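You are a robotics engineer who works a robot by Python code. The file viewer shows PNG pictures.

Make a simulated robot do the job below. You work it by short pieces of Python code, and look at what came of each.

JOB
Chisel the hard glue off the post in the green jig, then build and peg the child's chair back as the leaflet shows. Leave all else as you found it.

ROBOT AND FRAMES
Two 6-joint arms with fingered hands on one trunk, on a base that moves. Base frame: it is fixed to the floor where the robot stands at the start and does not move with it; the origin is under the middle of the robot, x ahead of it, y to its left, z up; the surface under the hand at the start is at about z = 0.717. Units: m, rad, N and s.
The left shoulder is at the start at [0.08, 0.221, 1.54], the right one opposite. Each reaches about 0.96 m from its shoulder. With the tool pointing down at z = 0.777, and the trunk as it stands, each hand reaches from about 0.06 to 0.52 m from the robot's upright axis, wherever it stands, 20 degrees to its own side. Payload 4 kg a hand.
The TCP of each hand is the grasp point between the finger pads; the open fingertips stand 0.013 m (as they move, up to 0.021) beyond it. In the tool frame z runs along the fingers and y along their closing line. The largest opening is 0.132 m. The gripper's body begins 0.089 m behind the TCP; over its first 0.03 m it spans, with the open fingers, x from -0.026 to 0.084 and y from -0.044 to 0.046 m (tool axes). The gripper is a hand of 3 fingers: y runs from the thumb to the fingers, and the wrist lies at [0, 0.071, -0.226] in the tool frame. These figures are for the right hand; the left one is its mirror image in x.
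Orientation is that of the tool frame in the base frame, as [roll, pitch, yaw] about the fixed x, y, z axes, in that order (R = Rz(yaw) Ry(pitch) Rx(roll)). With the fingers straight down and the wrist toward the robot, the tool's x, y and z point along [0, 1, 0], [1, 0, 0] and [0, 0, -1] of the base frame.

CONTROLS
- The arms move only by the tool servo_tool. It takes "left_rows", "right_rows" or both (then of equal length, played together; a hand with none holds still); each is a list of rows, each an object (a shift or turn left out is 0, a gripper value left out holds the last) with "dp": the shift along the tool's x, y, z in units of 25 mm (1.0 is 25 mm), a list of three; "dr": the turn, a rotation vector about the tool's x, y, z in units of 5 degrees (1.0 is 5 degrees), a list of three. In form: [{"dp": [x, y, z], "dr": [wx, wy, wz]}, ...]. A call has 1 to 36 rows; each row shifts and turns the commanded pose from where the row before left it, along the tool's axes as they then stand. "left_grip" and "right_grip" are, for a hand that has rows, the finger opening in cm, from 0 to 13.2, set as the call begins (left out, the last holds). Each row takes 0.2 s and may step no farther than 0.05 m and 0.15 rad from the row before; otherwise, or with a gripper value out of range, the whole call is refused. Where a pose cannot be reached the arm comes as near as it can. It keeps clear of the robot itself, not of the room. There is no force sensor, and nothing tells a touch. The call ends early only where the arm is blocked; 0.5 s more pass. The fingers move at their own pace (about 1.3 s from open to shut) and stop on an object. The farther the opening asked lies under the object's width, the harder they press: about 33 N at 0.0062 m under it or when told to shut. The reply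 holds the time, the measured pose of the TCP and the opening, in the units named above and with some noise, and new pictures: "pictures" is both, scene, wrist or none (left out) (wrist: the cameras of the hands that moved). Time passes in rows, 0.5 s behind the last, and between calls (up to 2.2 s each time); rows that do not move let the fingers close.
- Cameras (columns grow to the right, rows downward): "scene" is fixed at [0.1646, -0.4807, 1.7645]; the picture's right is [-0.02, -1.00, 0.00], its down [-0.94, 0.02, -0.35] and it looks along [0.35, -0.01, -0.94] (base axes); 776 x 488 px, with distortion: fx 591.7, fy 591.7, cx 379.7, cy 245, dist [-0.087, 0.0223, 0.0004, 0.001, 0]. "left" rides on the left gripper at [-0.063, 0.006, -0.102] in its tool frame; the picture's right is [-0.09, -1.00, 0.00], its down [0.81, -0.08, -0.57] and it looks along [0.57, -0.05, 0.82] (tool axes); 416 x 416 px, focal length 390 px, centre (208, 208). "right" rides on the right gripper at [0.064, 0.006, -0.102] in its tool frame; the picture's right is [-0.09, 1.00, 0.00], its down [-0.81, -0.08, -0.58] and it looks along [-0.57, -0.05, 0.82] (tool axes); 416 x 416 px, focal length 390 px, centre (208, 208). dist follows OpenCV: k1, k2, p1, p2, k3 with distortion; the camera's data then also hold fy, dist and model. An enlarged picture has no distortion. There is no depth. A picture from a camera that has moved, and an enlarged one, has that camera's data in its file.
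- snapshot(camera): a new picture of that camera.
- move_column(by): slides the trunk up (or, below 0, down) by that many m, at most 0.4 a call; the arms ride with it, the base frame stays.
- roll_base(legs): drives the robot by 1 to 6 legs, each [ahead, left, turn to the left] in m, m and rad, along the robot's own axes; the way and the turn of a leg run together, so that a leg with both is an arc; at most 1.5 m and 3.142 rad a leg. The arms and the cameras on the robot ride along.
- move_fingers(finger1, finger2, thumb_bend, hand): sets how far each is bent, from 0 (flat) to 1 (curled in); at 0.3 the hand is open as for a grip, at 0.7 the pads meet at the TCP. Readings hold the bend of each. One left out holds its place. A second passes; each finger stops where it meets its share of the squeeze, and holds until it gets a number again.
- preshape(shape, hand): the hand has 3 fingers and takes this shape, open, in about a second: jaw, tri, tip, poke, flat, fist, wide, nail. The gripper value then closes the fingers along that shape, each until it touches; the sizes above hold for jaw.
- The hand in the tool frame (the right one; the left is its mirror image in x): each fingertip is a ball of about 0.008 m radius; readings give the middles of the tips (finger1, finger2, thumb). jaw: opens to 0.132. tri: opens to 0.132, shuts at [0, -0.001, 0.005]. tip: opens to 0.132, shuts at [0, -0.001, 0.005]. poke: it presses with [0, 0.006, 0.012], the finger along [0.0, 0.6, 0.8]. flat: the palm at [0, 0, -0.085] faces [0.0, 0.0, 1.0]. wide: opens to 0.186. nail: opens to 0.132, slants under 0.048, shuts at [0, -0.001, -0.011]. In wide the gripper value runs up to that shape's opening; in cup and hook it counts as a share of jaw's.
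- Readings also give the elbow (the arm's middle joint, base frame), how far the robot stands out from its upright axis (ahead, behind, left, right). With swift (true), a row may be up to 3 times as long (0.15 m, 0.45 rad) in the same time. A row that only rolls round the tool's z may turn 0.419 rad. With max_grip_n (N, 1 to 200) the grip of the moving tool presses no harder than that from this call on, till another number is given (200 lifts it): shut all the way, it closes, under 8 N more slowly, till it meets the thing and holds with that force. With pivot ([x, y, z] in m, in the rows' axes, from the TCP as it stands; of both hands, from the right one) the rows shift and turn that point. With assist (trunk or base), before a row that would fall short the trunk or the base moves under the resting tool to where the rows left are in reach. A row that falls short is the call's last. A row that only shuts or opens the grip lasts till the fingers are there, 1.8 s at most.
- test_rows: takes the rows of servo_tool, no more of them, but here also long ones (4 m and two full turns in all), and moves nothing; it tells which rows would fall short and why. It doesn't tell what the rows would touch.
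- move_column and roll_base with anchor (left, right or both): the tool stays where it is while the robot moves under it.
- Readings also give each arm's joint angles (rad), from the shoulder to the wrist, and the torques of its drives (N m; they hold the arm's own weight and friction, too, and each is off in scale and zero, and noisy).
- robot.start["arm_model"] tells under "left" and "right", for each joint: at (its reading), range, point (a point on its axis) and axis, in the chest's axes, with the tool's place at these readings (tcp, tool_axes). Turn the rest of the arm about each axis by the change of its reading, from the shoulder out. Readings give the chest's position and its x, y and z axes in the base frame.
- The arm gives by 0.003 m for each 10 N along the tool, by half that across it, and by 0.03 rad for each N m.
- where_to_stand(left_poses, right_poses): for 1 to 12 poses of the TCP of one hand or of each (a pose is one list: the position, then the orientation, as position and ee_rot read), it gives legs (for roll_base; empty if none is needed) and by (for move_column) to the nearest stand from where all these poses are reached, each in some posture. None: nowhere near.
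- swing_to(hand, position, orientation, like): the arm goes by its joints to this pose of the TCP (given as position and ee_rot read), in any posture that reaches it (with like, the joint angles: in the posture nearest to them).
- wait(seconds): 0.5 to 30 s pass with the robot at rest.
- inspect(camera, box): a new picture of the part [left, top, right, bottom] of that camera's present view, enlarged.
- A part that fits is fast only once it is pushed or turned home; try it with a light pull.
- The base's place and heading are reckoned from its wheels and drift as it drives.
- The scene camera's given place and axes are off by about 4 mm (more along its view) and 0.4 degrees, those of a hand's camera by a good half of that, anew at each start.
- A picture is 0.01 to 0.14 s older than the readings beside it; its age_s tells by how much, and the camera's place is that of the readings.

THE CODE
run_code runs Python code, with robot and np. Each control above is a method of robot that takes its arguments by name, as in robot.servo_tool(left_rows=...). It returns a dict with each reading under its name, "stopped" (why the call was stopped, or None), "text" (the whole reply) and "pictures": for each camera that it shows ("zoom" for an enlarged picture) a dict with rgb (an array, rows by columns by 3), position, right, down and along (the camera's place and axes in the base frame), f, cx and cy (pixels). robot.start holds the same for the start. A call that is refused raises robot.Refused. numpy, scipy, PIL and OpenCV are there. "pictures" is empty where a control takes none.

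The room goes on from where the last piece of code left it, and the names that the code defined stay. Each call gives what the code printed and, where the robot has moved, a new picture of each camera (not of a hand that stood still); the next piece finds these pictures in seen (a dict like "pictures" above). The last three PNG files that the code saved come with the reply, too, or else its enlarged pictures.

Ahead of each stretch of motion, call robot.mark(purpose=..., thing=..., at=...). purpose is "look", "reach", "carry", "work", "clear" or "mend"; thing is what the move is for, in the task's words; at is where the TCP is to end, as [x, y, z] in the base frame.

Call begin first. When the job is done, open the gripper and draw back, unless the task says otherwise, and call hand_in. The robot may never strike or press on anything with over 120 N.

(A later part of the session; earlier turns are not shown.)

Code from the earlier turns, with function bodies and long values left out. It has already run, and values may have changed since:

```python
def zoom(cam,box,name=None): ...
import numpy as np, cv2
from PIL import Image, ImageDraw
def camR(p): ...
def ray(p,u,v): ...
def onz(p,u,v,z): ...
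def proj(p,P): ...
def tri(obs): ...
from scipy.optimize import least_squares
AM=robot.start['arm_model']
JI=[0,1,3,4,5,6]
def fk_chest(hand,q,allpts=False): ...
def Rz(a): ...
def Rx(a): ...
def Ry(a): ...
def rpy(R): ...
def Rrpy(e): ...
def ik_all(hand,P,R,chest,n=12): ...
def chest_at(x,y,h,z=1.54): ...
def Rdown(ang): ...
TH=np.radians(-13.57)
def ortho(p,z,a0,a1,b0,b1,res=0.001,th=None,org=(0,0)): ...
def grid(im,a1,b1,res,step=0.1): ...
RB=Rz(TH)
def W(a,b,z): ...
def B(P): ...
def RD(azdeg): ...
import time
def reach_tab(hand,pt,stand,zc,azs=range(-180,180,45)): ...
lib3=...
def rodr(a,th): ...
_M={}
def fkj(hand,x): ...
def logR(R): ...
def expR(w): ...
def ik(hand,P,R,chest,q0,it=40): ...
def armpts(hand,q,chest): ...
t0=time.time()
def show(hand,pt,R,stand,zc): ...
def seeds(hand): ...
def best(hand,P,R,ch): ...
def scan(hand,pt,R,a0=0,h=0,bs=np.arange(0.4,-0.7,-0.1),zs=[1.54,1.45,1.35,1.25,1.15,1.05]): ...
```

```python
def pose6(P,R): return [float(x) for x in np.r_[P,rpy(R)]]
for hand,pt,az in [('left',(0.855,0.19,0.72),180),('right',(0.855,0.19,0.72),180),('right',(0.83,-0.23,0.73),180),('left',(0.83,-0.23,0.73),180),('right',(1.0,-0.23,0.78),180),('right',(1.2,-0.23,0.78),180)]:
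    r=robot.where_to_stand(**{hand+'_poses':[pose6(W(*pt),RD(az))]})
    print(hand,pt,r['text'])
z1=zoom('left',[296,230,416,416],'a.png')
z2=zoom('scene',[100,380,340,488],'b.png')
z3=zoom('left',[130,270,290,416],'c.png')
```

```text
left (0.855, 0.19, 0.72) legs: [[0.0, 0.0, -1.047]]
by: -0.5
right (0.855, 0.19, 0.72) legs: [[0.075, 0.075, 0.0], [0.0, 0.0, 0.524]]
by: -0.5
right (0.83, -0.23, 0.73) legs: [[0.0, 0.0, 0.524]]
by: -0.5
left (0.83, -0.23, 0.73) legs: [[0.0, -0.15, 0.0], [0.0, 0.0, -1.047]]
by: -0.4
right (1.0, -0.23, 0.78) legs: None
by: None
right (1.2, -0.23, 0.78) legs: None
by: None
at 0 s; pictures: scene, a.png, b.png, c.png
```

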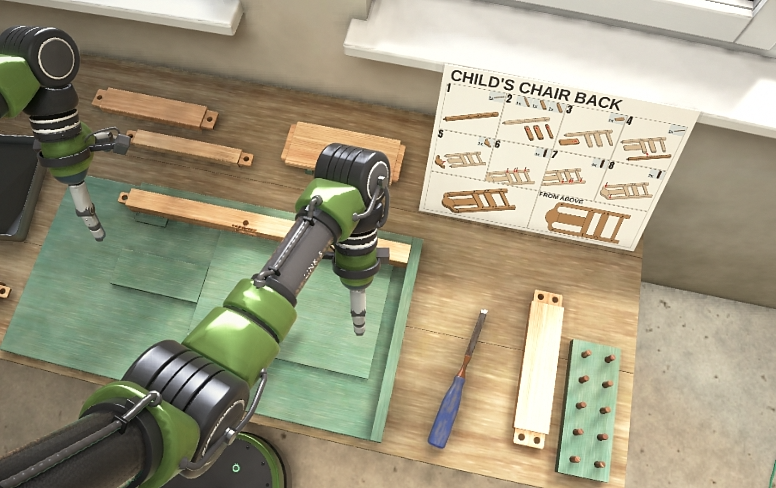

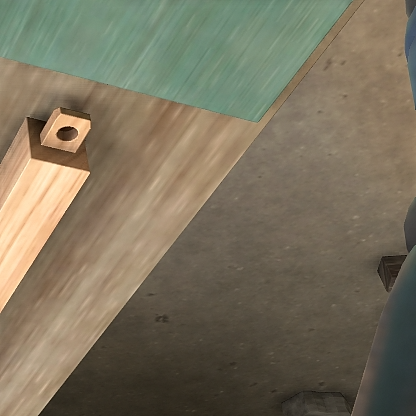

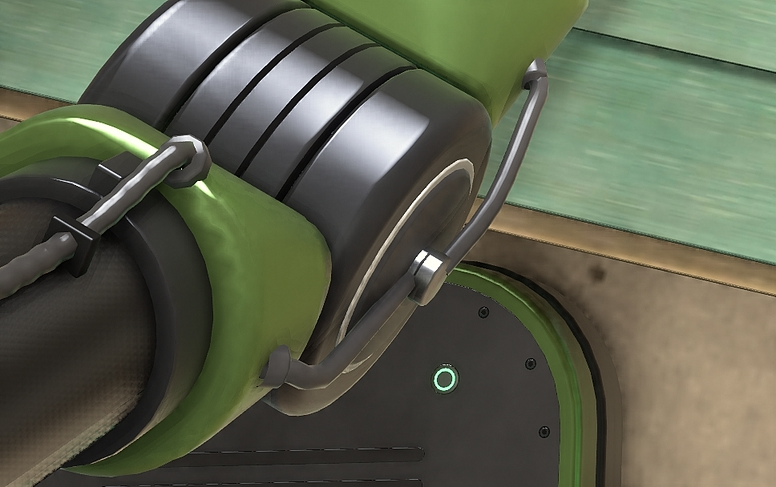

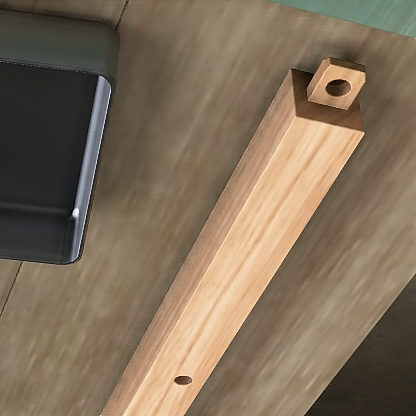

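```python
for z in [0.05,0.15,0.25,0.35]:
    print(z,[onz(z2,u,v,z)[:2].round(3) for u,v in [(470,266),(530,280),(590,330),(615,380),(622,440),(620,485)]])
    print('   bench a',[B(onz(z2,u,v,z))[0].round(3) for u,v in [(470,266),(530,280),(590,330)]])
for z in [0,0.2]:
    print(B(onz(z1,390,275,z)),B(onz(z1,315,405,z)))
print(B(onz(z1,262,122,0.705)),B(onz(z1,47,415,0.705)))
```

```text
0.05 [array([ 0.25, -0.1 ]), array([ 0.237, -0.154]), array([ 0.195, -0.209]), array([ 0.153, -0.232]), array([ 0.105, -0.24 ]), array([ 0.069, -0.239])]
   bench a [np.float64(0.267), np.float64(0.267), np.float64(0.238)]
0.15 [array([ 0.245, -0.123]), array([ 0.233, -0.173]), array([ 0.193, -0.225]), array([ 0.154, -0.247]), array([ 0.108, -0.254]), array([ 0.075, -0.253])]
   bench a [np.float64(0.267), np.float64(0.267), np.float64(0.24)]
0.25 [array([ 0.24 , -0.145]), array([ 0.229, -0.192]), array([ 0.191, -0.241]), array([ 0.154, -0.261]), array([ 0.112, -0.268]), array([ 0.08 , -0.267])]
   bench a [np.float64(0.268), np.float64(0.268), np.float64(0.242)]
0.35 [array([ 0.235, -0.167]), array([ 0.225, -0.211]), array([ 0.189, -0.257]), array([ 0.155, -0.276]), array([ 0.115, -0.282]), array([ 0.086, -0.282])]
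   bench a [np.float64(0.268), np.float64(0.268), np.float64(0.244)]
[-0.7589  1.1827  0.    ] [-0.8959  1.6732  0.    ]
[-0.5054  0.9604  0.2   ] [-0.6166  1.3584  0.2   ]
[0.2932 0.2975 0.705 ] [0.2835 0.6458 0.705 ]
at 0 s; pictures: none, as the robot has not moved
```

```python
def chR(azc,pitch):  # chisel frame: x forward at bench azimuth azc (deg), nose down by pitch
    return RB@Rz(np.radians(azc))@Ry(np.radians(pitch))
def graspR(beta,rho):  # tool axes in chisel frame (right hand, camera looks to the tip)
    R0_=np.array([[-1,0,0],[0,1,0],[0,0,-1.]]).T
    return Rx(np.radians(rho))@Ry(np.radians(-beta))@R0_
print(graspR(15,10)@np.array([0,0,-1]))
def stroke_scan(azc,pitch,beta,rho,stand,zc,L=0.16):
    p=W(stand[0],stand[1],0); ch=chest_at(p[0],p[1],TH+np.radians(stand[2]),zc); C=chR(azc,pitch); R=C@graspR(beta,rho); ms=[]
    for b in [-0.03,-0.2,-0.40]:
        P=W(0.62,b,0.755)-C[:,0]*L
        o=best('right',P,R,ch); ms.append(round(float(o[0][1]),2) if o else -1)
    return ms
for stand in [(0,0,13.57),(0,0.1,13.57),(0.08,0,0),(0.08,0.15,0),(0.0,0.2,0)]:
  for azc,beta,rho in [(-90,12,0),(-90,12,12),(-80,25,12)]:
    print(stand,azc,beta,rho,[ (zc,stroke_scan(azc,12,beta,rho,stand,zc)) for zc in [1.5,1.42,1.35,1.28]])
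```

```text
[-0.2588 -0.1677  0.9513]
(0, 0, 13.57) -90 12 0 [(1.5, [-1, -1, -1]), (1.42, [-1, 0.06, -1]), (1.35, [-1, -1, -1]), (1.28, [-1, -1, -1])]
(0, 0, 13.57) -90 12 12 [(1.5, [-1, 0.42, 0.34]), (1.42, [-1, 0.08, 0.02]), (1.35, [0.1, -1, -1]), (1.28, [-1, -1, -1])]
(0, 0, 13.57) -80 25 12 [(1.5, [-1, 0.36, 0.28]), (1.42, [-1, 0.01, 0.01]), (1.35, [0.01, -1, -1]), (1.28, [-1, -1, -1])]
(0, 0.1, 13.57) -90 12 0 [(1.5, [-1, -1, -1]), (1.42, [-1, -1, 0.06]), (1.35, [-1, -1, -1]), (1.28, [-1, -1, -1])]
(0, 0.1, 13.57) -90 12 12 [(1.5, [-1, 0.34, 0.42]), (1.42, [0.17, 0.03, 0.07]), (1.35, [-1, -1, -1]), (1.28, [-1, -1, -1])]
(0, 0.1, 13.57) -80 25 12 [(1.5, [-1, 0.27, 0.35]), (1.42, [0.08, -1, 0.08]), (1.35, [-1, -1, -1]), (1.28, [-1, -1, -1])]
(0.08, 0, 0) -90 12 0 [(1.5, [-1, -1, 0.3]), (1.42, [-1, -1, -1]), (1.35, [0.11, -1, -1]), (1.28, [-1, -1, -1])]
(0.08, 0, 0) -90 12 12 [(1.5, [-1, 0.36, 0.25]), (1.42, [0.37, 0.06, -1]), (1.35, [0.08, -1, -1]), (1.28, [-1, -1, -1])]
(0.08, 0, 0) -80 25 12 [(1.5, [-1, 0.29, 0.22]), (1.42, [-1, -1, -1]), (1.35, [-1, -1, -1]), (1.28, [-1, -1, -1])]
(0.08, 0.15, 0) -90 12 0 [(1.5, [-1, 0.3, -1]), (1.42, [0.02, -1, -1]), (1.35, [-1, -1, -1]), (1.28, [-1, -1, -1])]
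(0.08, 0.15, 0) -90 12 12 [(1.5, [0.4, 0.25, 0.35]), (1.42, [0.08, -1, 0.04]), (1.35, [-1, -1, -1]), (1.28, [-1, -1, -1])]
(0.08, 0.15, 0) -80 25 12 [(1.5, [0.32, 0.21, 0.33]), (1.42, [0.0, -1, 0.08]), (1.35, [-1, -1, -1]), (1.28, [-1, -1, -1])]
(0.0, 0.2, 0) -90 12 0 [(1.5, [-1, -1, -1]), (1.42, [-1, -1, -1]), (1.35, [-1, -1, -1]), (1.28, [-1, -1, -1])]
(0.0, 0.2, 0) -90 12 12 [(1.5, [-1, -1, -1]), (1.42, [0.22, 0.13, -1]), (1.35, [-1, -1, 0.03]), (1.28, [-1, -1, -1])]
(0.0, 0.2, 0) -80 25 12 [(1.5, [-1, 0.4, -1]), (1.42, [0.13, 0.08, 0.25]), (1.35, [-1, -1, 0.03]), (1.28, [-1, -1, -1])]
at 0 s; pictures: none, as the robot has not moved
```

```python
def graspL(beta,rho=0):
    R0_=np.array([[1,0,0],[0,-1,0],[0,0,-1.]]).T
    return Rx(np.radians(rho))@Ry(np.radians(-beta))@R0_
def track(hand,poses,ch,q0):
    out=[];q=q0
    for P,R in poses:
        q,e,mg=ik(hand,P,R,ch,q); out.append((q,e,mg.min(),int(mg.argmin())))
    return out
def stroke_scanL(azc,pitch,beta,stand,zc,L=0.16):
    p=W(stand[0],stand[1],0); ch=chest_at(p[0],p[1],TH+np.radians(stand[2]),zc); C=chR(azc,pitch); R=C@graspL(beta)
    poses=[(W(0.62,b,0.755)-C[:,0]*L,R) for b in [-0.40,-0.2,-0.03]]
    o=track('left',poses,ch,[0,0.8,0,1.0,0,-1.0,-2.5])
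    s=' '.join('%.2f/%d'%(m,k) if e<1e-3 else ' --   ' for q,e,m,k in o)
    C=chR(-10,0); o=track('left',[(W(0.41,-0.527,0.725),C@graspL(beta))],ch,[-0.8,0.8,0,1.0,0,-1.4,-0.7])
    return s+' | pick '+' '.join('%.2f/%d'%(m,k) if e<1e-3 else ' --   ' for q,e,m,k in o)
for stand in [(0,0,13.57),(0,0.0,0),(0,-0.1,0),(0,-0.2,0),(0,-0.3,0),(0.0,-0.1,-30),(0,-0.2,-30)]:
  for beta in [-15,0,15,30]:
    print(stand,beta,'   '.join('%.2f: %s'%(zc,stroke_scanL(-88,12,beta,stand,zc)) for zc in [1.42,1.32,1.22]))
```

```text
(0, 0, 13.57) -15 1.42:  --     --    0.57/2 | pick  --      1.32:  --     --    0.25/5 | pick  --      1.22:  --     --     --    | pick  --   
(0, 0, 13.57) 0 1.42:  --     --     --    | pick  --      1.32:  --     --     --    | pick  --      1.22:  --     --     --    | pick  --   
(0, 0, 13.57) 15 1.42:  --    0.54/2 0.17/5 | pick  --      1.32:  --    0.48/5 0.12/5 | pick  --      1.22:  --    0.39/5 0.09/5 | pick  --   
(0, 0, 13.57) 30 1.42:  --    0.45/5  --    | pick  --      1.32:  --     --     --    | pick  --      1.22: 0.75/2 0.40/5 0.10/5 | pick  --   
(0, 0.0, 0) -15 1.42:  --     --     --    | pick  --      1.32:  --    0.53/5 0.20/5 | pick  --      1.22:  --     --     --    | pick  --   
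(0, 0.0, 0) 0 1.42:  --    0.71/5 0.30/5 | pick  --      1.32:  --    0.49/5 0.15/5 | pick  --      1.22:  --    0.34/5 0.05/5 | pick  --   
(0, 0.0, 0) 15 1.42:  --    0.60/5 0.15/5 | pick  --      1.32: 0.40/2 0.47/5 0.11/5 | pick  --      1.22: 0.74/5 0.38/5 0.08/5 | pick  --   
(0, 0.0, 0) 30 1.42:  --    0.46/5  --    | pick  --      1.32: 0.81/2 0.43/5 0.04/5 | pick  --      1.22: 0.75/5 0.41/5 0.09/5 | pick  --   
(0, -0.1, 0) -15 1.42:  --    0.59/5 0.21/5 | pick  --      1.32:  --     --     --    | pick  --      1.22: 0.57/5 0.15/5  --    | pick  --   
(0, -0.1, 0) 0 1.42:  --    0.47/5 0.04/5 | pick  --      1.32: 0.71/5 0.29/5  --    | pick  --      1.22: 0.53/5 0.17/5  --    | pick  --   
(0, -0.1, 0) 15 1.42: 0.53/2 0.34/5  --    | pick  --      1.32: 0.67/5 0.26/5  --    | pick  --      1.22: 0.55/5 0.20/5  --    | pick  --   
(0, -0.1, 0) 30 1.42: 0.76/5 0.17/5  --    | pick  --      1.32: 0.64/5 0.20/5  --    | pick  --      1.22: 0.58/5 0.23/5  --    | pick  --   
(0, -0.2, 0) -15 1.42:  --    0.37/5  --    | pick  --      1.32: 0.53/5 0.14/5  --    | pick  --      1.22: 0.33/5  --     --    | pick  --   
(0, -0.2, 0) 0 1.42: 0.71/5 0.22/5  --    | pick  --      1.32: 0.49/5 0.09/5  --    | pick  --      1.22: 0.34/5  --     --    | pick  --   
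(0, -0.2, 0) 15 1.42: 0.60/5 0.06/5  --    | pick  --      1.32: 0.47/5 0.04/5  --    | pick  --      1.22: 0.38/5 0.02/5  --    | pick 0.12/4
(0, -0.2, 0) 30 1.42: 0.46/5  --     --    | pick  --      1.32: 0.43/5  --     --    | pick  --      1.22: 0.41/5 0.04/5  --    | pick 0.10/4
(0, -0.3, 0) -15 1.42: 0.59/5 0.15/5  --    | pick  --      1.32: 0.33/5  --     --    | pick  --      1.22: 0.15/5  --     --    | pick  --   
(0, -0.3, 0) 0 1.42: 0.47/5  --     --    | pick  --      1.32: 0.29/5  --     --    | pick 0.16/4   1.22: 0.17/5  --     --    | pick  --   
(0, -0.3, 0) 15 1.42: 0.34/5  --     --    | pick  --      1.32: 0.26/5  --     --    | pick 0.14/4   1.22: 0.20/5  --     --    | pick  --   
(0, -0.3, 0) 30 1.42: 0.17/5  --     --    | pick  --      1.32: 0.20/5  --     --    | pick 0.19/4   1.22: 0.23/5  --     --    | pick  --   
(0.0, -0.1, -30) -15 1.42: 0.75/2 0.42/5 0.02/5 | pick  --      1.32: 0.53/4 0.21/5  --    | pick  --      1.22: 0.34/4 0.03/5  --    | pick  --   
(0.0, -0.1, -30) 0 1.42: 0.76/5 0.33/5  --    | pick  --      1.32: 0.57/5 0.19/5  --    | pick  --      1.22: 0.40/4 0.07/5  --    | pick  --   
(0.0, -0.1, -30) 15 1.42: 0.73/5 0.19/5  --    | pick  --      1.32: 0.59/5 0.14/5  --    | pick  --      1.22: 0.48/5 0.10/5  --    | pick 0.01/4
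(0.0, -0.1, -30) 30 1.42: 0.67/5  --     --    | pick  --      1.32: 0.59/5 0.06/5  --    | pick  --      1.22: 0.54/5 0.12/5  --    | pick 0.01/4
(0, -0.2, -30) -15 1.42: 0.60/5 0.21/5  --    | pick  --      1.32: 0.38/5 0.01/5  --    | pick  --      1.22: 0.20/5  --     --    | pick  --   
(0, -0.2, -30) 0 1.42: 0.56/5 0.04/5  --    | pick  --      1.32: 0.39/5  --     --    | pick 0.01/4   1.22: 0.25/5  --     --    | pick  --   
(0, -0.2, -30) 15 1.42: 0.49/5  --     --    | pick  --      1.32: 0.39/5  --     --    | pick 0.02/4   1.22: 0.31/5  --     --    | pick  --   
(0, -0.2, -30) 30 1.42: 0.35/5  --     --    | pick  --      1.32: 0.35/5  --     --    | pick 0.06/4   1.22: 0.34/5  --     --    | pick  --
at 0 s; pictures: none, as the robot has not moved
```

```python
lib4 = r'''
import pickle, copy
from scipy.interpolate import PchipInterpolator
def meas(r,h): return np.array(r[h+'_position'],float),Rrpy(r[h+'_ee_rot'])
def chest_of(r):
    M=np.array(r['chest axes']).T; U,S,Vt=np.linalg.svd(M); return np.array(r['chest position']),U@Vt
def seg_path(p0,wps,v=0.035,w=0.11,blend=0.04,nmin=1,n=None,ease=True):
    # poses along a polyline with rounded corners; v, w: top step per row
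    pts=[p0]+list(wps); D=[]
    for (Pa,Ra),(Pb,Rb) in zip(pts[:-1],pts[1:]):
        rv=logR(Ra.T@Rb); L=max(np.linalg.norm(Pb-Pa)/v,np.linalg.norm(rv)/w,1e-6); D.append((Pa,Pb,Ra,rv,L))
    S=np.r_[0,np.cumsum([d[4] for d in D])]
    def at(s):
        s=min(max(s,0),S[-1]); i=min(np.searchsorted(S,s,side='right')-1,len(D)-1); Pa,Pb,Ra,rv,L=D[i]; t=(s-S[i])/L
        return Pa+(Pb-Pa)*t,Ra@expR(rv*t)
    def at2(s):
        for i in range(1,len(D)):
            h=min(blend/v,D[i-1][4]/2,D[i][4]/2)
            if h>1e-6 and abs(s-S[i])<h:
                t=(s-S[i]+h)/(2*h); A=at(S[i]-h); C=at(S[i]+h); M=pts[i]
                P=(1-t)**2*A[0]+2*t*(1-t)*M[0]+t*t*C[0]
                ra=logR(M[1].T@A[1]); rc=logR(M[1].T@C[1])
                return P,M[1]@expR((1-t)**2*ra+t*t*rc)
        return at(s)
    T=S[-1]
    if n is None: n=max(nmin,int(np.ceil(T+(1.5 if ease and T>1.5 else 0))))
    wt=np.ones(n)
    if ease and n>=4: wt[0]=wt[-1]=0.45; wt[1]=wt[-2]=0.82
    ss=np.cumsum(wt)/wt.sum()*T
    out=[at2(s) for s in ss]; out[-1]=pts[-1]
    return out
def to_rows(p0,poses):
    rows=[]; P,R=p0
    for Pn,Rn in poses:
        rows.append({'dp':[float(x) for x in R.T@(Pn-P)/0.025],'dr':[float(x) for x in np.degrees(logR(R.T@Rn))/5]}); P,R=Pn,Rn
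    return rows
def plan(left=None,right=None,**kw):
    tg={h:w for h,w in [('left',left),('right',right)] if w is not None}
    tg={h:(w if isinstance(w,list) else [w]) for h,w in tg.items()}
    ps={h:seg_path(CMD[h],w,**kw) for h,w in tg.items()}
    n=max(len(p) for p in ps.values()); kw2=dict(kw); kw2['n']=n
    return {h:seg_path(CMD[h],w,**kw2) for h,w in tg.items()}
def check(ps,ch=None,q0=None,quiet=False):
    ch=ch or chest_of(LAST); res={}
    for h,poses in ps.items():
        q=np.array(LAST[h+'_joint angles']) if q0 is None else q0; worst=(9,0,0); emax=0; ez=9; dq=0
        for i,(P,R) in enumerate(poses):
            qn,e,mg=ik(h,P,R,ch,q); dq=max(dq,np.abs(qn-q).max()); q=qn; emax=max(emax,e)
            if mg.min()<worst[0]: worst=(round(float(mg.min()),2),int(mg.argmin()),i)
            ez=min(ez,armpts(h,q,ch)[2][2])
        res[h]=q
        if not quiet: print(h,'rows',len(poses),'err %.4f'%emax,'margin',worst,'dq %.2f'%dq,'elbow z %.2f'%ez,'q',q[JI].round(2))
    return res
def test(ps):
    n=len(next(iter(ps.values())))
    st=max(1,int(np.ceil(n/36)))
    kw={h+'_rows':to_rows(CMD[h],p[::-1][::st][::-1]) for h,p in ps.items()}
    print(robot.test_rows(**kw)['text'])
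def azof(R):
    y=RB.T@R[:,1]; return np.degrees(np.arctan2(y[1],y[0]))
def report(r,hs=('left','right')):
    for h in hs:
        P,R=meas(r,h); Pc,Rc=CMD[h]
        print(h,'B',B(P).round(4),'az %.1f'%azof(R),'err mm',(B(P-Pc)*1000).round(1),'deg',np.degrees(RB.T@logR(R@Rc.T)).round(2),'w',r[h+'_width'],'q',np.array(r[h+'_joint angles'])[JI].round(2))
    print('t',r['t'],'stopped',r['stopped'],'chest z',r['chest position'][2],'base',r['robot x, y, heading'])
def note_reply(r):
    global LAST
    LAST=r; LOG.append({k:v for k,v in r.items() if k!='pictures'})
    for c,p in r.get('pictures',{}).items(): tagpic(p,c,r)
def tagpic(p,c,r):
    p['cam']=c; p['t']=r.get('t',LAST['t']); p['epoch']=EPOCH[0]
def run(ps,grip=None,hold=0,quiet=False,**kw):
    n=len(next(iter(ps.values()))); k=int(np.ceil((n+hold)/36)); ps={h:p+[p[-1]]*hold for h,p in ps.items()}; n+=hold
    cuts=np.linspace(0,n,k+1).round().astype(int)
    for a,b in zip(cuts[:-1],cuts[1:]):
        args={h+'_rows':to_rows(CMD[h],p[a:b]) for h,p in ps.items()}
        if a==0 and grip:
            for h,g in grip.items(): args[h+'_grip']=float(g)
        r=robot.servo_tool(**args,**kw); note_reply(r)
        for h,p in ps.items(): CMD[h]=p[b-1]
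        if r['stopped']:
            print('STOPPED',r['text']); break
    if not quiet: report(r,ps.keys())
    return r
def mark(purpose,thing,P): robot.mark(purpose=purpose,thing=thing,at=[float(x) for x in P])
'''
open('/workdir/lib4.py','w').write(lib4); exec(lib4)
LAST=robot.start; LOG=[]; EPOCH=[0]
r=robot.snapshot(camera='left'); print(r.keys()); print(r['text'])
ps_=np.array([robot.snapshot(camera='left')['pictures']['left']['position'] for i in range(6)]); print(ps_)
CMD={h:(meas(robot.start,h)[0],Rdown(0)) for h in ['left','right']}
CAMT={}
for h in ['left','right']:
    P,R=meas(robot.start,h); p=robot.start['pictures'][h]; CAMT[h]=(R.T@(p['position']-P),R.T@camR(p)); print(CAMT[h])
def look_pose(h,C,az,dep,roll=0):
    al=RB@np.array([np.cos(np.radians(dep))*np.cos(np.radians(az)),np.cos(np.radians(dep))*np.sin(np.radians(az)),-np.sin(np.radians(dep))])
    rt=np.cross(al,[0,0,1.]); rt/=np.linalg.norm(rt); dn=np.cross(al,rt)
    Rc=np.array([rt,dn,al]).T@Rz(np.radians(roll)); R=Rc@CAMT[h][1].T
    return W(*C)-R@CAMT[h][0],R
for C in [(0.17,0.35,1.15),(0.17,0.45,1.15),(0.2,0.5,1.2)]:
  for roll in [0,20,40,-20]:
    tp=look_pose('left',C,48,49,roll); print(C,roll,B(tp[0]),B(tp[1][:,2]),azof(tp[1])); check(plan(left=tp))
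```

```text
dict_keys(['stopped', 'text', 'taken', 'pictures'])
taken
[[ 0.5698 -0.1336  1.0606]
 [ 0.5698 -0.1336  1.0606]
 [ 0.5698 -0.1336  1.0606]
 [ 0.5698 -0.1336  1.0606]
 [ 0.5698 -0.1336  1.0606]
 [ 0.5698 -0.1336  1.0606]]
(array([-0.0644,  0.0061, -0.1024]), array([[-0.0926,  0.8151,  0.5718],
       [-0.9957, -0.075 , -0.0543],
       [-0.0013, -0.5744,  0.8186]]))
(array([ 0.0642,  0.0077, -0.1028]), array([[-0.0952, -0.8146, -0.5721],
       [ 0.9955, -0.0783, -0.0542],
       [-0.0007, -0.5747,  0.8184]]))
(0.17, 0.35, 1.15) 0 [0.2261 0.4123 1.0625] [ 0.6484  0.7222 -0.2409] 136.79129975077325
left rows 23 err 0.0102 margin (0.0, 4, 1) dq 0.29 elbow z 1.16 q [ 1.31 -0.83  2.11  1.37 -1.36 -0.17]
(0.17, 0.35, 1.15) 20 [0.2274 0.4108 1.0623] [ 0.7772  0.5715 -0.2634] 121.20774109348336
left rows 20 err 0.0153 margin (0.0, 4, 1) dq 0.30 elbow z 1.16 q [ 1.42 -0.74  2.15  1.13 -1.67 -0.3 ]
(0.17, 0.35, 1.15) 40 [0.2282 0.409  1.0616] [ 0.8556  0.4    -0.3285] 103.51581119902337
left rows 17 err 0.0221 margin (0.0, 4, 1) dq 0.32 elbow z 1.16 q [ 1.37 -0.65  2.19  0.93 -1.83 -0.43]
(0.17, 0.35, 1.15) -20 [0.2244 0.4134 1.0623] [ 0.4848  0.8339 -0.264 ] 151.98546685564395
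left rows 26 err 0.0063 margin (0.0, 4, 1) dq 0.27 elbow z 1.16 q [ 0.52 -0.89  2.08  2.1  -0.47 -0.35]
(0.17, 0.45, 1.15) 0 [0.2261 0.5123 1.0625] [ 0.6484  0.7222 -0.2409] 136.79129975077325
left rows 23 err 0.0135 margin (0.0, 4, 1) dq 0.29 elbow z 1.16 q [ 1.32 -0.57  2.02  1.34 -1.42 -0.  ]
(0.17, 0.45, 1.15) 20 [0.2274 0.5108 1.0623] [ 0.7772  0.5715 -0.2634] 121.20774109348336
left rows 20 err 0.0191 margin (0.0, 4, 1) dq 0.31 elbow z 1.16 q [ 1.38 -0.47  2.02  1.15 -1.69 -0.15]
(0.17, 0.45, 1.15) 40 [0.2282 0.509  1.0616] [ 0.8556  0.4    -0.3285] 103.51581119902337
left rows 18 err 0.0263 margin (0.0, 4, 1) dq 0.32 elbow z 1.16 q [ 1.36 -0.37  2.03  0.96 -1.88 -0.31]
(0.17, 0.45, 1.15) -20 [0.2244 0.5134 1.0623] [ 0.4848  0.8339 -0.264 ] 151.98546685564395
left rows 26 err 0.0093 margin (0.0, 4, 1) dq 0.28 elbow z 1.16 q [ 1.13 -0.66  2.02  1.57 -1.    0.11]
(0.2, 0.5, 1.2) 0 [0.2561 0.5623 1.1125] [ 0.6484  0.7222 -0.2409] 136.79129975077325
left rows 23 err 0.0182 margin (0.0, 4, 1) dq 0.29 elbow z 1.16 q [ 1.19 -0.45  2.09  1.3  -1.33  0.23]
(0.2, 0.5, 1.2) 20 [0.2574 0.5608 1.1123] [ 0.7772  0.5715 -0.2634] 121.20774109348336
left rows 20 err 0.0246 margin (0.0, 4, 1) dq 0.31 elbow z 1.16 q [ 1.25 -0.33  2.07  1.16 -1.65  0.08]
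(0.2, 0.5, 1.2) 40 [0.2582 0.559  1.1116] [ 0.8556  0.4    -0.3285] 103.51581119902337
left rows 19 err 0.0340 margin (0.0, 4, 1) dq 0.31 elbow z 1.16 q [ 1.25 -0.22  2.06  1.01 -1.89 -0.1 ]
(0.2, 0.5, 1.2) -20 [0.2544 0.5634 1.1123] [ 0.4848  0.8339 -0.264 ] 151.98546685564395
left rows 26 err 0.0133 margin (0.0, 4, 1) dq 0.28 elbow z 1.16 q [ 1.02 -0.53  2.11  1.42 -0.92  0.38]
at 0 s; pictures: none, as the robot has not moved
```

```python
for C in [(0.17,0.35,1.15),(0.17,0.48,1.12),(0.2,0.5,1.2)]:
  for roll in [180,160,200,140]:
    tp=look_pose('left',C,48,49,roll); print(C,roll,B(tp[0]),B(tp[1][:,2]),azof(tp[1])); check(plan(left=tp))
```

```text
(0.17, 0.35, 1.15) 180 [0.2201 0.4057 1.0548] [ 0.0703  0.076  -0.9946] -47.29123712206962
left rows 16 err 0.1852 margin (0.0, 4, 1) dq 0.24 elbow z 1.16 q [ 0.19 -0.31  2.31 -0.79 -2.01 -1.56]
(0.17, 0.35, 1.15) 160 [0.2218 0.4045 1.055 ] [ 0.2339 -0.0357 -0.9716] -32.07453151163885
left rows 16 err 0.1655 margin (0.0, 4, 1) dq 0.26 elbow z 1.16 q [ 0.38 -0.31  2.34 -0.55 -2.01 -1.4 ]
(0.17, 0.35, 1.15) 200 [0.2188 0.4072 1.055 ] [-0.0585  0.2267 -0.9722] -62.80777075389565
left rows 16 err 0.1939 margin (0.0, 4, 1) dq 0.22 elbow z 1.16 q [ 0.02 -0.34  2.27 -1.   -1.92 -1.71]
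(0.17, 0.35, 1.15) 140 [0.2237 0.4039 1.0557] [ 0.4127 -0.095  -0.9059] -15.515346823966192
left rows 16 err 0.1354 margin (0.0, 4, 1) dq 0.27 elbow z 1.16 q [ 0.57 -0.32  2.36 -0.28 -2.01 -1.21]
(0.17, 0.48, 1.12) 180 [0.2201 0.5357 1.0248] [ 0.0703  0.076  -0.9946] -47.29123712206962
left rows 19 err 0.1523 margin (0.0, 4, 1) dq 0.22 elbow z 1.16 q [ 0.57 -0.12  2.06 -0.71 -1.73 -1.78]
(0.17, 0.48, 1.12) 160 [0.2218 0.5345 1.025 ] [ 0.2339 -0.0357 -0.9716] -32.07453151163885
left rows 19 err 0.1376 margin (0.0, 4, 1) dq 0.23 elbow z 1.16 q [ 0.7  -0.08  2.04 -0.51 -1.88 -1.63]
(0.17, 0.48, 1.12) 200 [0.2188 0.5372 1.025 ] [-0.0585  0.2267 -0.9722] -62.80777075389565
left rows 19 err 0.1600 margin (0.0, 4, 1) dq 0.20 elbow z 1.16 q [ 0.44 -0.19  2.06 -0.89 -1.55 -1.9 ]
(0.17, 0.48, 1.12) 140 [0.2237 0.5339 1.0257] [ 0.4127 -0.095  -0.9059] -15.515346823966192
left rows 19 err 0.1169 margin (0.0, 4, 1) dq 0.25 elbow z 1.16 q [ 0.84 -0.06  2.02 -0.28 -2.   -1.45]
(0.2, 0.5, 1.2) 180 [0.2501 0.5557 1.1048] [ 0.0703  0.076  -0.9946] -47.29123712206962
left rows 19 err 0.1843 margin (0.0, 4, 1) dq 0.23 elbow z 1.17 q [ 0.54  0.05  2.12 -0.76 -1.92 -1.93]
(0.2, 0.5, 1.2) 160 [0.2518 0.5545 1.105 ] [ 0.2339 -0.0357 -0.9716] -32.07453151163885
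left rows 19 err 0.1740 margin (0.0, 4, 1) dq 0.24 elbow z 1.17 q [ 0.66  0.1   2.1  -0.57 -2.01 -1.74]
(0.2, 0.5, 1.2) 200 [0.2488 0.5572 1.105 ] [-0.0585  0.2267 -0.9722] -62.80777075389565
left rows 19 err 0.1872 margin (0.0, 4, 1) dq 0.22 elbow z 1.16 q [ 0.43 -0.03  2.14 -0.9  -1.71 -2.08]
(0.2, 0.5, 1.2) 140 [0.2537 0.5539 1.1057] [ 0.4127 -0.095  -0.9059] -15.515346823966192
left rows 19 err 0.1564 margin (0.0, 4, 1) dq 0.25 elbow z 1.17 q [ 0.79  0.12  2.09 -0.33 -2.01 -1.49]
at 0 s; pictures: none, as the robot has not moved
```

```python
lib5 = r'''
def fkw(h,q,ch):
    p,R,J,ps=fkj(h,np.array(q)[JI]); return ch[0]+ch[1]@p,ch[1]@R
def fakecam(h,P,R):
    Rc=R@CAMT[h][1]; return dict(position=P+R@CAMT[h][0],right=Rc[:,0],down=Rc[:,1],along=Rc[:,2],f=389.5,cx=208,cy=208)
def joint_path(h,qs,target=None,ch=None,v=0.04,w=0.12,n=None):
    ch=ch or chest_of(LAST); q0,e,mg=ik(h,*CMD[h],ch,LAST[h+'_joint angles'])
    Q=np.array([q0]+list(qs)); t=np.r_[0,np.cumsum(np.linalg.norm(np.diff(Q,axis=0),axis=1))]; f=PchipInterpolator(t/t[-1],Q)
    ts=np.linspace(0,1,200); ps=[fkw(h,f(x),ch) for x in ts]
    S=np.r_[0,np.cumsum([max(np.linalg.norm(b[0]-a[0])/v,np.linalg.norm(logR(a[1].T@b[1]))/w,1e-6) for a,b in zip(ps[:-1],ps[1:])])]
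    n=n or int(np.ceil(S[-1]+1.5)); wt=np.ones(n)
    if n>=4: wt[0]=wt[-1]=0.45; wt[1]=wt[-2]=0.82
    out=[fkw(h,f(np.interp(s,S,ts)),ch) for s in np.cumsum(wt)/wt.sum()*S[-1]]
    if target is not None: out[-1]=target
    return out
'''
open('/workdir/lib5.py','w').write(lib5); exec(lib5)
ch=chest_of(LAST); q0=np.array(LAST['left_joint angles'])
T=np.array([W(*x) for x in [(0.4,0.62,0.71),(0.9,0.6,0.71),(0.9,1.15,0.71),(0.3,1.15,0.71),(0.29,0.62,0.71)]])
def cost(x,amax):
    q=np.zeros(7); q[JI]=x; P,R=fkw('left',q,ch); c=fakecam('left',P,R); qq=(T-c['position'])@camR(c)
    ang=np.abs(np.arctan2(qq[:,:2],qq[:,2:3]))
    return np.r_[10*np.maximum(ang-0.42,0).ravel(),0.15*(x-q0[JI]),20*max(0,0.92-P[2]),20*max(0,B(c['position'])[0]-amax),0.6*np.linalg.norm(qq,axis=1)]
rg=_M['left']['rg']
sols=[]
for amax in [0.17,0.6]:
  for s in [[0.8,0.5,1.2,0,-1.5,0],[0.5,0.2,1.4,0,-1.5,-1.0],[0.5,0.2,1.4,1,-1.0,0]]:
    o=least_squares(cost,s,bounds=(rg[:,0]+0.2,rg[:,1]-0.2),args=(amax,)); q=np.zeros(7); q[JI]=o.x; P,R=fkw('left',q,ch); c=fakecam('left',P,R)
    print(amax,round(o.cost,3),o.x.round(2),B(P).round(2),B(R[:,2]).round(2),round(azof(R)),B(c['position']).round(2),B(c['along']).round(2)); sols.append(q)
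    print(proj(c,T).round().tolist())
```

```text
0.17 0.53 [ 1.38 -0.    1.11  1.07 -1.6  -1.16] [0.24 0.58 0.94] [0.95 0.32 0.03] 110 [0.16 0.51 0.98] [ 0.67  0.6  -0.43]
[[379.0, 260.0], [384.0, 32.0], [166.0, 152.0], [32.0, 384.0], [382.0, 382.0]]
0.17 0.545 [ 1.   -0.18  1.74  0.01 -1.22 -1.48] [0.24 0.57 0.92] [ 0.71  0.08 -0.7 ] -30 [0.16 0.5  0.97] [ 0.67  0.61 -0.42]
[[260.0, 43.0], [31.0, 32.0], [154.0, 248.0], [384.0, 384.0], [382.0, 43.0]]
0.17 0.53 [ 1.38 -0.    1.11  1.07 -1.6  -1.16] [0.24 0.58 0.94] [0.95 0.32 0.03] 110 [0.16 0.51 0.98] [ 0.67  0.6  -0.43]
[[379.0, 260.0], [384.0, 32.0], [166.0, 152.0], [32.0, 384.0], [382.0, 382.0]]
0.6 0.545 [ 1.   -0.18  1.74  0.01 -1.22 -1.48] [0.24 0.57 0.92] [ 0.71  0.08 -0.7 ] -30 [0.16 0.5  0.97] [ 0.67  0.61 -0.42]
[[260.0, 43.0], [31.0, 32.0], [154.0, 248.0], [384.0, 384.0], [382.0, 43.0]]
0.6 0.545 [ 1.   -0.18  1.74  0.01 -1.22 -1.48] [0.24 0.57 0.92] [ 0.71  0.08 -0.7 ] -30 [0.16 0.5  0.97] [ 0.67  0.61 -0.42]
[[260.0, 43.0], [31.0, 32.0], [154.0, 248.0], [384.0, 384.0], [382.0, 43.0]]
0.6 0.53 [ 1.38 -0.    1.11  1.07 -1.6  -1.16] [0.24 0.58 0.94] [0.95 0.32 0.03] 110 [0.16 0.51 0.98] [ 0.67  0.6  -0.43]
[[379.0, 260.0], [384.0, 32.0], [166.0, 152.0], [32.0, 384.0], [382.0, 382.0]]
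at 0 s; pictures: none, as the robot has not moved
```

```python
def cost(x,amax):
    q=np.zeros(7); q[JI]=x; P,R=fkw('left',q,ch); c=fakecam('left',P,R); qq=(T-c['position'])@camR(c)
    ang=np.abs(np.arctan2(qq[:,:2],qq[:,2:3]))
    return np.r_[10*np.maximum(ang-0.44,0).ravel(),0.15*(x-q0[JI]),20*max(0,1.08-P[2]),20*max(0,B(c['position'])[0]-amax),0.6*np.linalg.norm(qq,axis=1)]
o=least_squares(cost,[0.8,0.2,1.6,0,-1.4,-1.2],bounds=(rg[:,0]+0.2,rg[:,1]-0.2),args=(0.17,)); q=np.zeros(7); q[JI]=o.x; P,R=fkw('left',q,ch); c=fakecam('left',P,R)
print(round(o.cost,3),o.x.round(2),B(P).round(2),B(R[:,2]).round(2),round(azof(R)),B(c['position']).round(2),B(c['along']).round(2)); print(proj(c,T).round().tolist())
qL=q; pl=joint_path('left',[qL]); print(len(pl)); print(np.array([B(p[0]) for p in pl]).round(2)[::3])
check({'left':pl}); test({'left':pl})
for nm,(u,v),z in [('tip',(275,68),0.722),('ferr',(238,172),0.724),('hfront',(219,221),0.722),('butt',(167,378),0.722)]: print(nm,B(onz(zc_:=zoom('scene',[400,280,660,488]),u,v,z)))
```

```text
0.675 [ 0.83 -0.18  2.24 -0.19 -1.81 -1.41] [0.24 0.53 1.07] [ 0.58  0.07 -0.81] -27 [0.17 0.46 1.14] [ 0.6   0.61 -0.53]
[[293.0, 34.0], [52.0, 50.0], [160.0, 245.0], [391.0, 317.0], [392.0, 23.0]]
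20
[[0.57 0.08 0.96]
 [0.61 0.18 0.94]
 [0.6  0.3  0.95]
 [0.55 0.41 0.97]
 [0.47 0.48 0.99]
 [0.36 0.53 1.03]
 [0.26 0.53 1.07]]
left rows 20 err 0.0000 margin (0.14, 4, 0) dq 0.10 elbow z 1.16 q [ 0.83 -0.18  2.24 -0.19 -1.81 -1.41]
every row is in reach
left fingertips at the last pose, as now bent (base frame): [[0.404, 0.409, 1.107], [0.416, 0.429, 1.114], [0.313, 0.503, 1.035]]
tip [ 0.57   -0.5573  0.722 ]
ferr [ 0.4813 -0.5417  0.724 ]
hfront [ 0.4415 -0.5338  0.722 ]
butt [ 0.3207 -0.5154  0.722 ]
at 0 s; pictures: scene, 045_zoom.png, 046_zoom.png, 047_zoom.png
```

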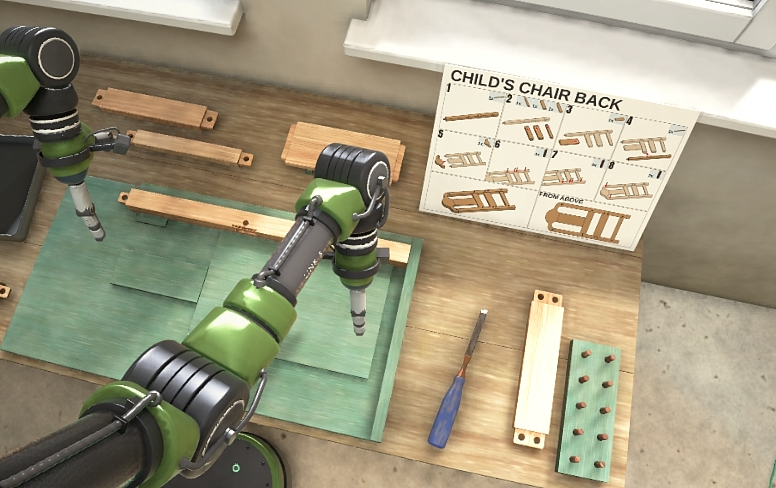

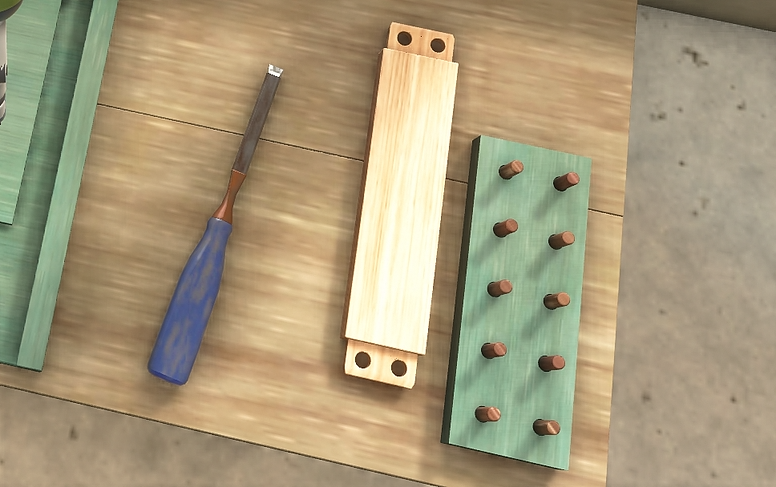

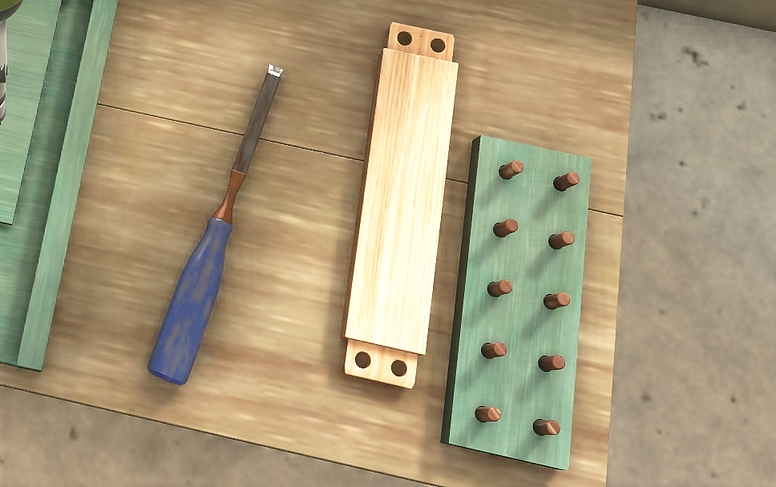

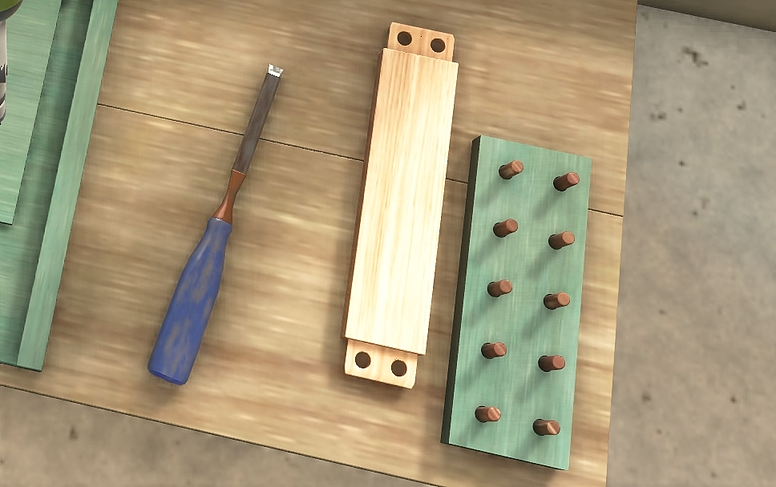

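```python
lib6 = r'''
import os,glob
def hires(cam,n=3,box=None,scale=None):
    # mosaic of enlarged pictures: one sharp pinhole picture
    Wd,Ht=(776,488) if cam=='scene' else (416,416)
    x0,y0,x1,y1=box or (0,0,Wd,Ht); tiles=[]
    tw,th=Wd/n,Ht/n; nx=max(1,int(np.ceil((x1-x0)/tw*1.0-1e-6))); ny=max(1,int(np.ceil((y1-y0)/th*1.0-1e-6)))
    mg=6 if cam=='scene' else 2
    for j in range(ny):
        for i in range(nx):
            a=x0+(x1-x0)*i/nx; b=y0+(y1-y0)*j/ny; c=x0+(x1-x0)*(i+1)/nx; d=y0+(y1-y0)*(j+1)/ny
            tiles.append(robot.inspect(camera=cam,box=[int(max(0,a-mg)),int(max(0,b-mg)),int(min(Wd,c+mg)),int(min(Ht,d+mg))])['pictures']['zoom'])
    f=max(t['f'] for t in tiles) if scale is None else scale
    xs=[];ys=[]
    for t in tiles:
        h,w=t['rgb'].shape[:2]; xs+=[-t['cx']/t['f'],(w-1-t['cx'])/t['f']]; ys+=[-t['cy']/t['f'],(h-1-t['cy'])/t['f']]
    cx,cy=-min(xs)*f,-min(ys)*f; w=int((max(xs)-min(xs))*f)+1; h=int((max(ys)-min(ys))*f)+1
    acc=np.zeros((h,w,3),np.float32); ws=np.zeros((h,w),np.float32)
    for t in tiles:
        s=f/t['f']; M=np.array([[s,0,cx-s*t['cx']],[0,s,cy-s*t['cy']]]); hh,ww=t['rgb'].shape[:2]
        wy=np.minimum(np.arange(hh),np.arange(hh)[::-1])+.01; wx=np.minimum(np.arange(ww),np.arange(ww)[::-1])+.01
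        wt=cv2.warpAffine(np.minimum.outer(wy,wx).astype(np.float32)**2,M,(w,h))
        acc+=cv2.warpAffine(t['rgb'],M,(w,h),flags=cv2.INTER_CUBIC,borderMode=cv2.BORDER_REPLICATE)*wt[...,None]; ws+=wt
    p={k:tiles[0][k] for k in ['position','right','down','along']}; p.update(f=f,cx=cx,cy=cy,rgb=(acc/np.maximum(ws,1e-9)[...,None]).clip(0,255).astype(np.uint8))
    tagpic(p,cam,LAST)
    if cam!='scene': p['meas']=meas(LAST,cam); p['cmd']=CMD[cam]
    return p
def save(p,name,sc=1):
    im=p['rgb'] if isinstance(p,dict) else p
    I=im if isinstance(im,Image.Image) else Image.fromarray(im)
    if sc!=1: I=I.resize((int(I.width*sc),int(I.height*sc)),Image.LANCZOS)
    I.save(name)
PICS={}
'''
open('/workdir/lib6.py','w').write(lib6); exec(lib6)
t0=time.time()
PICS['L0']=hires('left',3); PICS['R0']=hires('right',3); PICS['S0']=hires('scene',3); print(time.time()-t0,PICS['L0']['rgb'].shape,PICS['S0']['rgb'].shape)
tr=(W(0.385,-0.525,0.85),RD(80.5))
pr=seg_path(CMD['right'],[tr],n=len(pl)); check({'right':pr})
mark('look','the crest of the chair back',pl[-1][0])
r=run({'left':pl,'right':pr},grip={'right':6.0})
PICS['L1']=hires('left',3); PICS['R1']=hires('right',3); PICS['S1']=hires('scene',3)
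save(PICS['L1'],'a.png'); save(PICS['R1'],'b.png'); save(PICS['S1'],'c.png',0.7)
```

```text
32.20319581031799 (1236, 1236, 3) (1440, 2299, 3)
right rows 20 err 0.0000 margin (0.01, 4, 0) dq 0.08 elbow z 1.17 q [ 1.01  0.    1.41 -0.65 -1.07 -1.96]
left B [0.2414 0.5326 1.0737] az -27.3 err mm [-2.2  1.2 -0.8] deg [ 0.07 -0.04 -0.16] w 0.132 q [ 0.84 -0.18  2.25 -0.19 -1.8  -1.42]
right B [ 0.3849 -0.5257  0.851 ] az 80.2 err mm [-0.1 -0.7  1. ] deg [ 0.03 -0.01 -0.34] w 0.0601 q [ 1.01  0.    1.42 -0.65 -1.08 -1.96]
t 5.5 stopped None chest z 1.5394 base [-0.0012, 0.0001, -0.001]
at 5 s; pictures: scene, right, left, a.png, b.png, c.png
```

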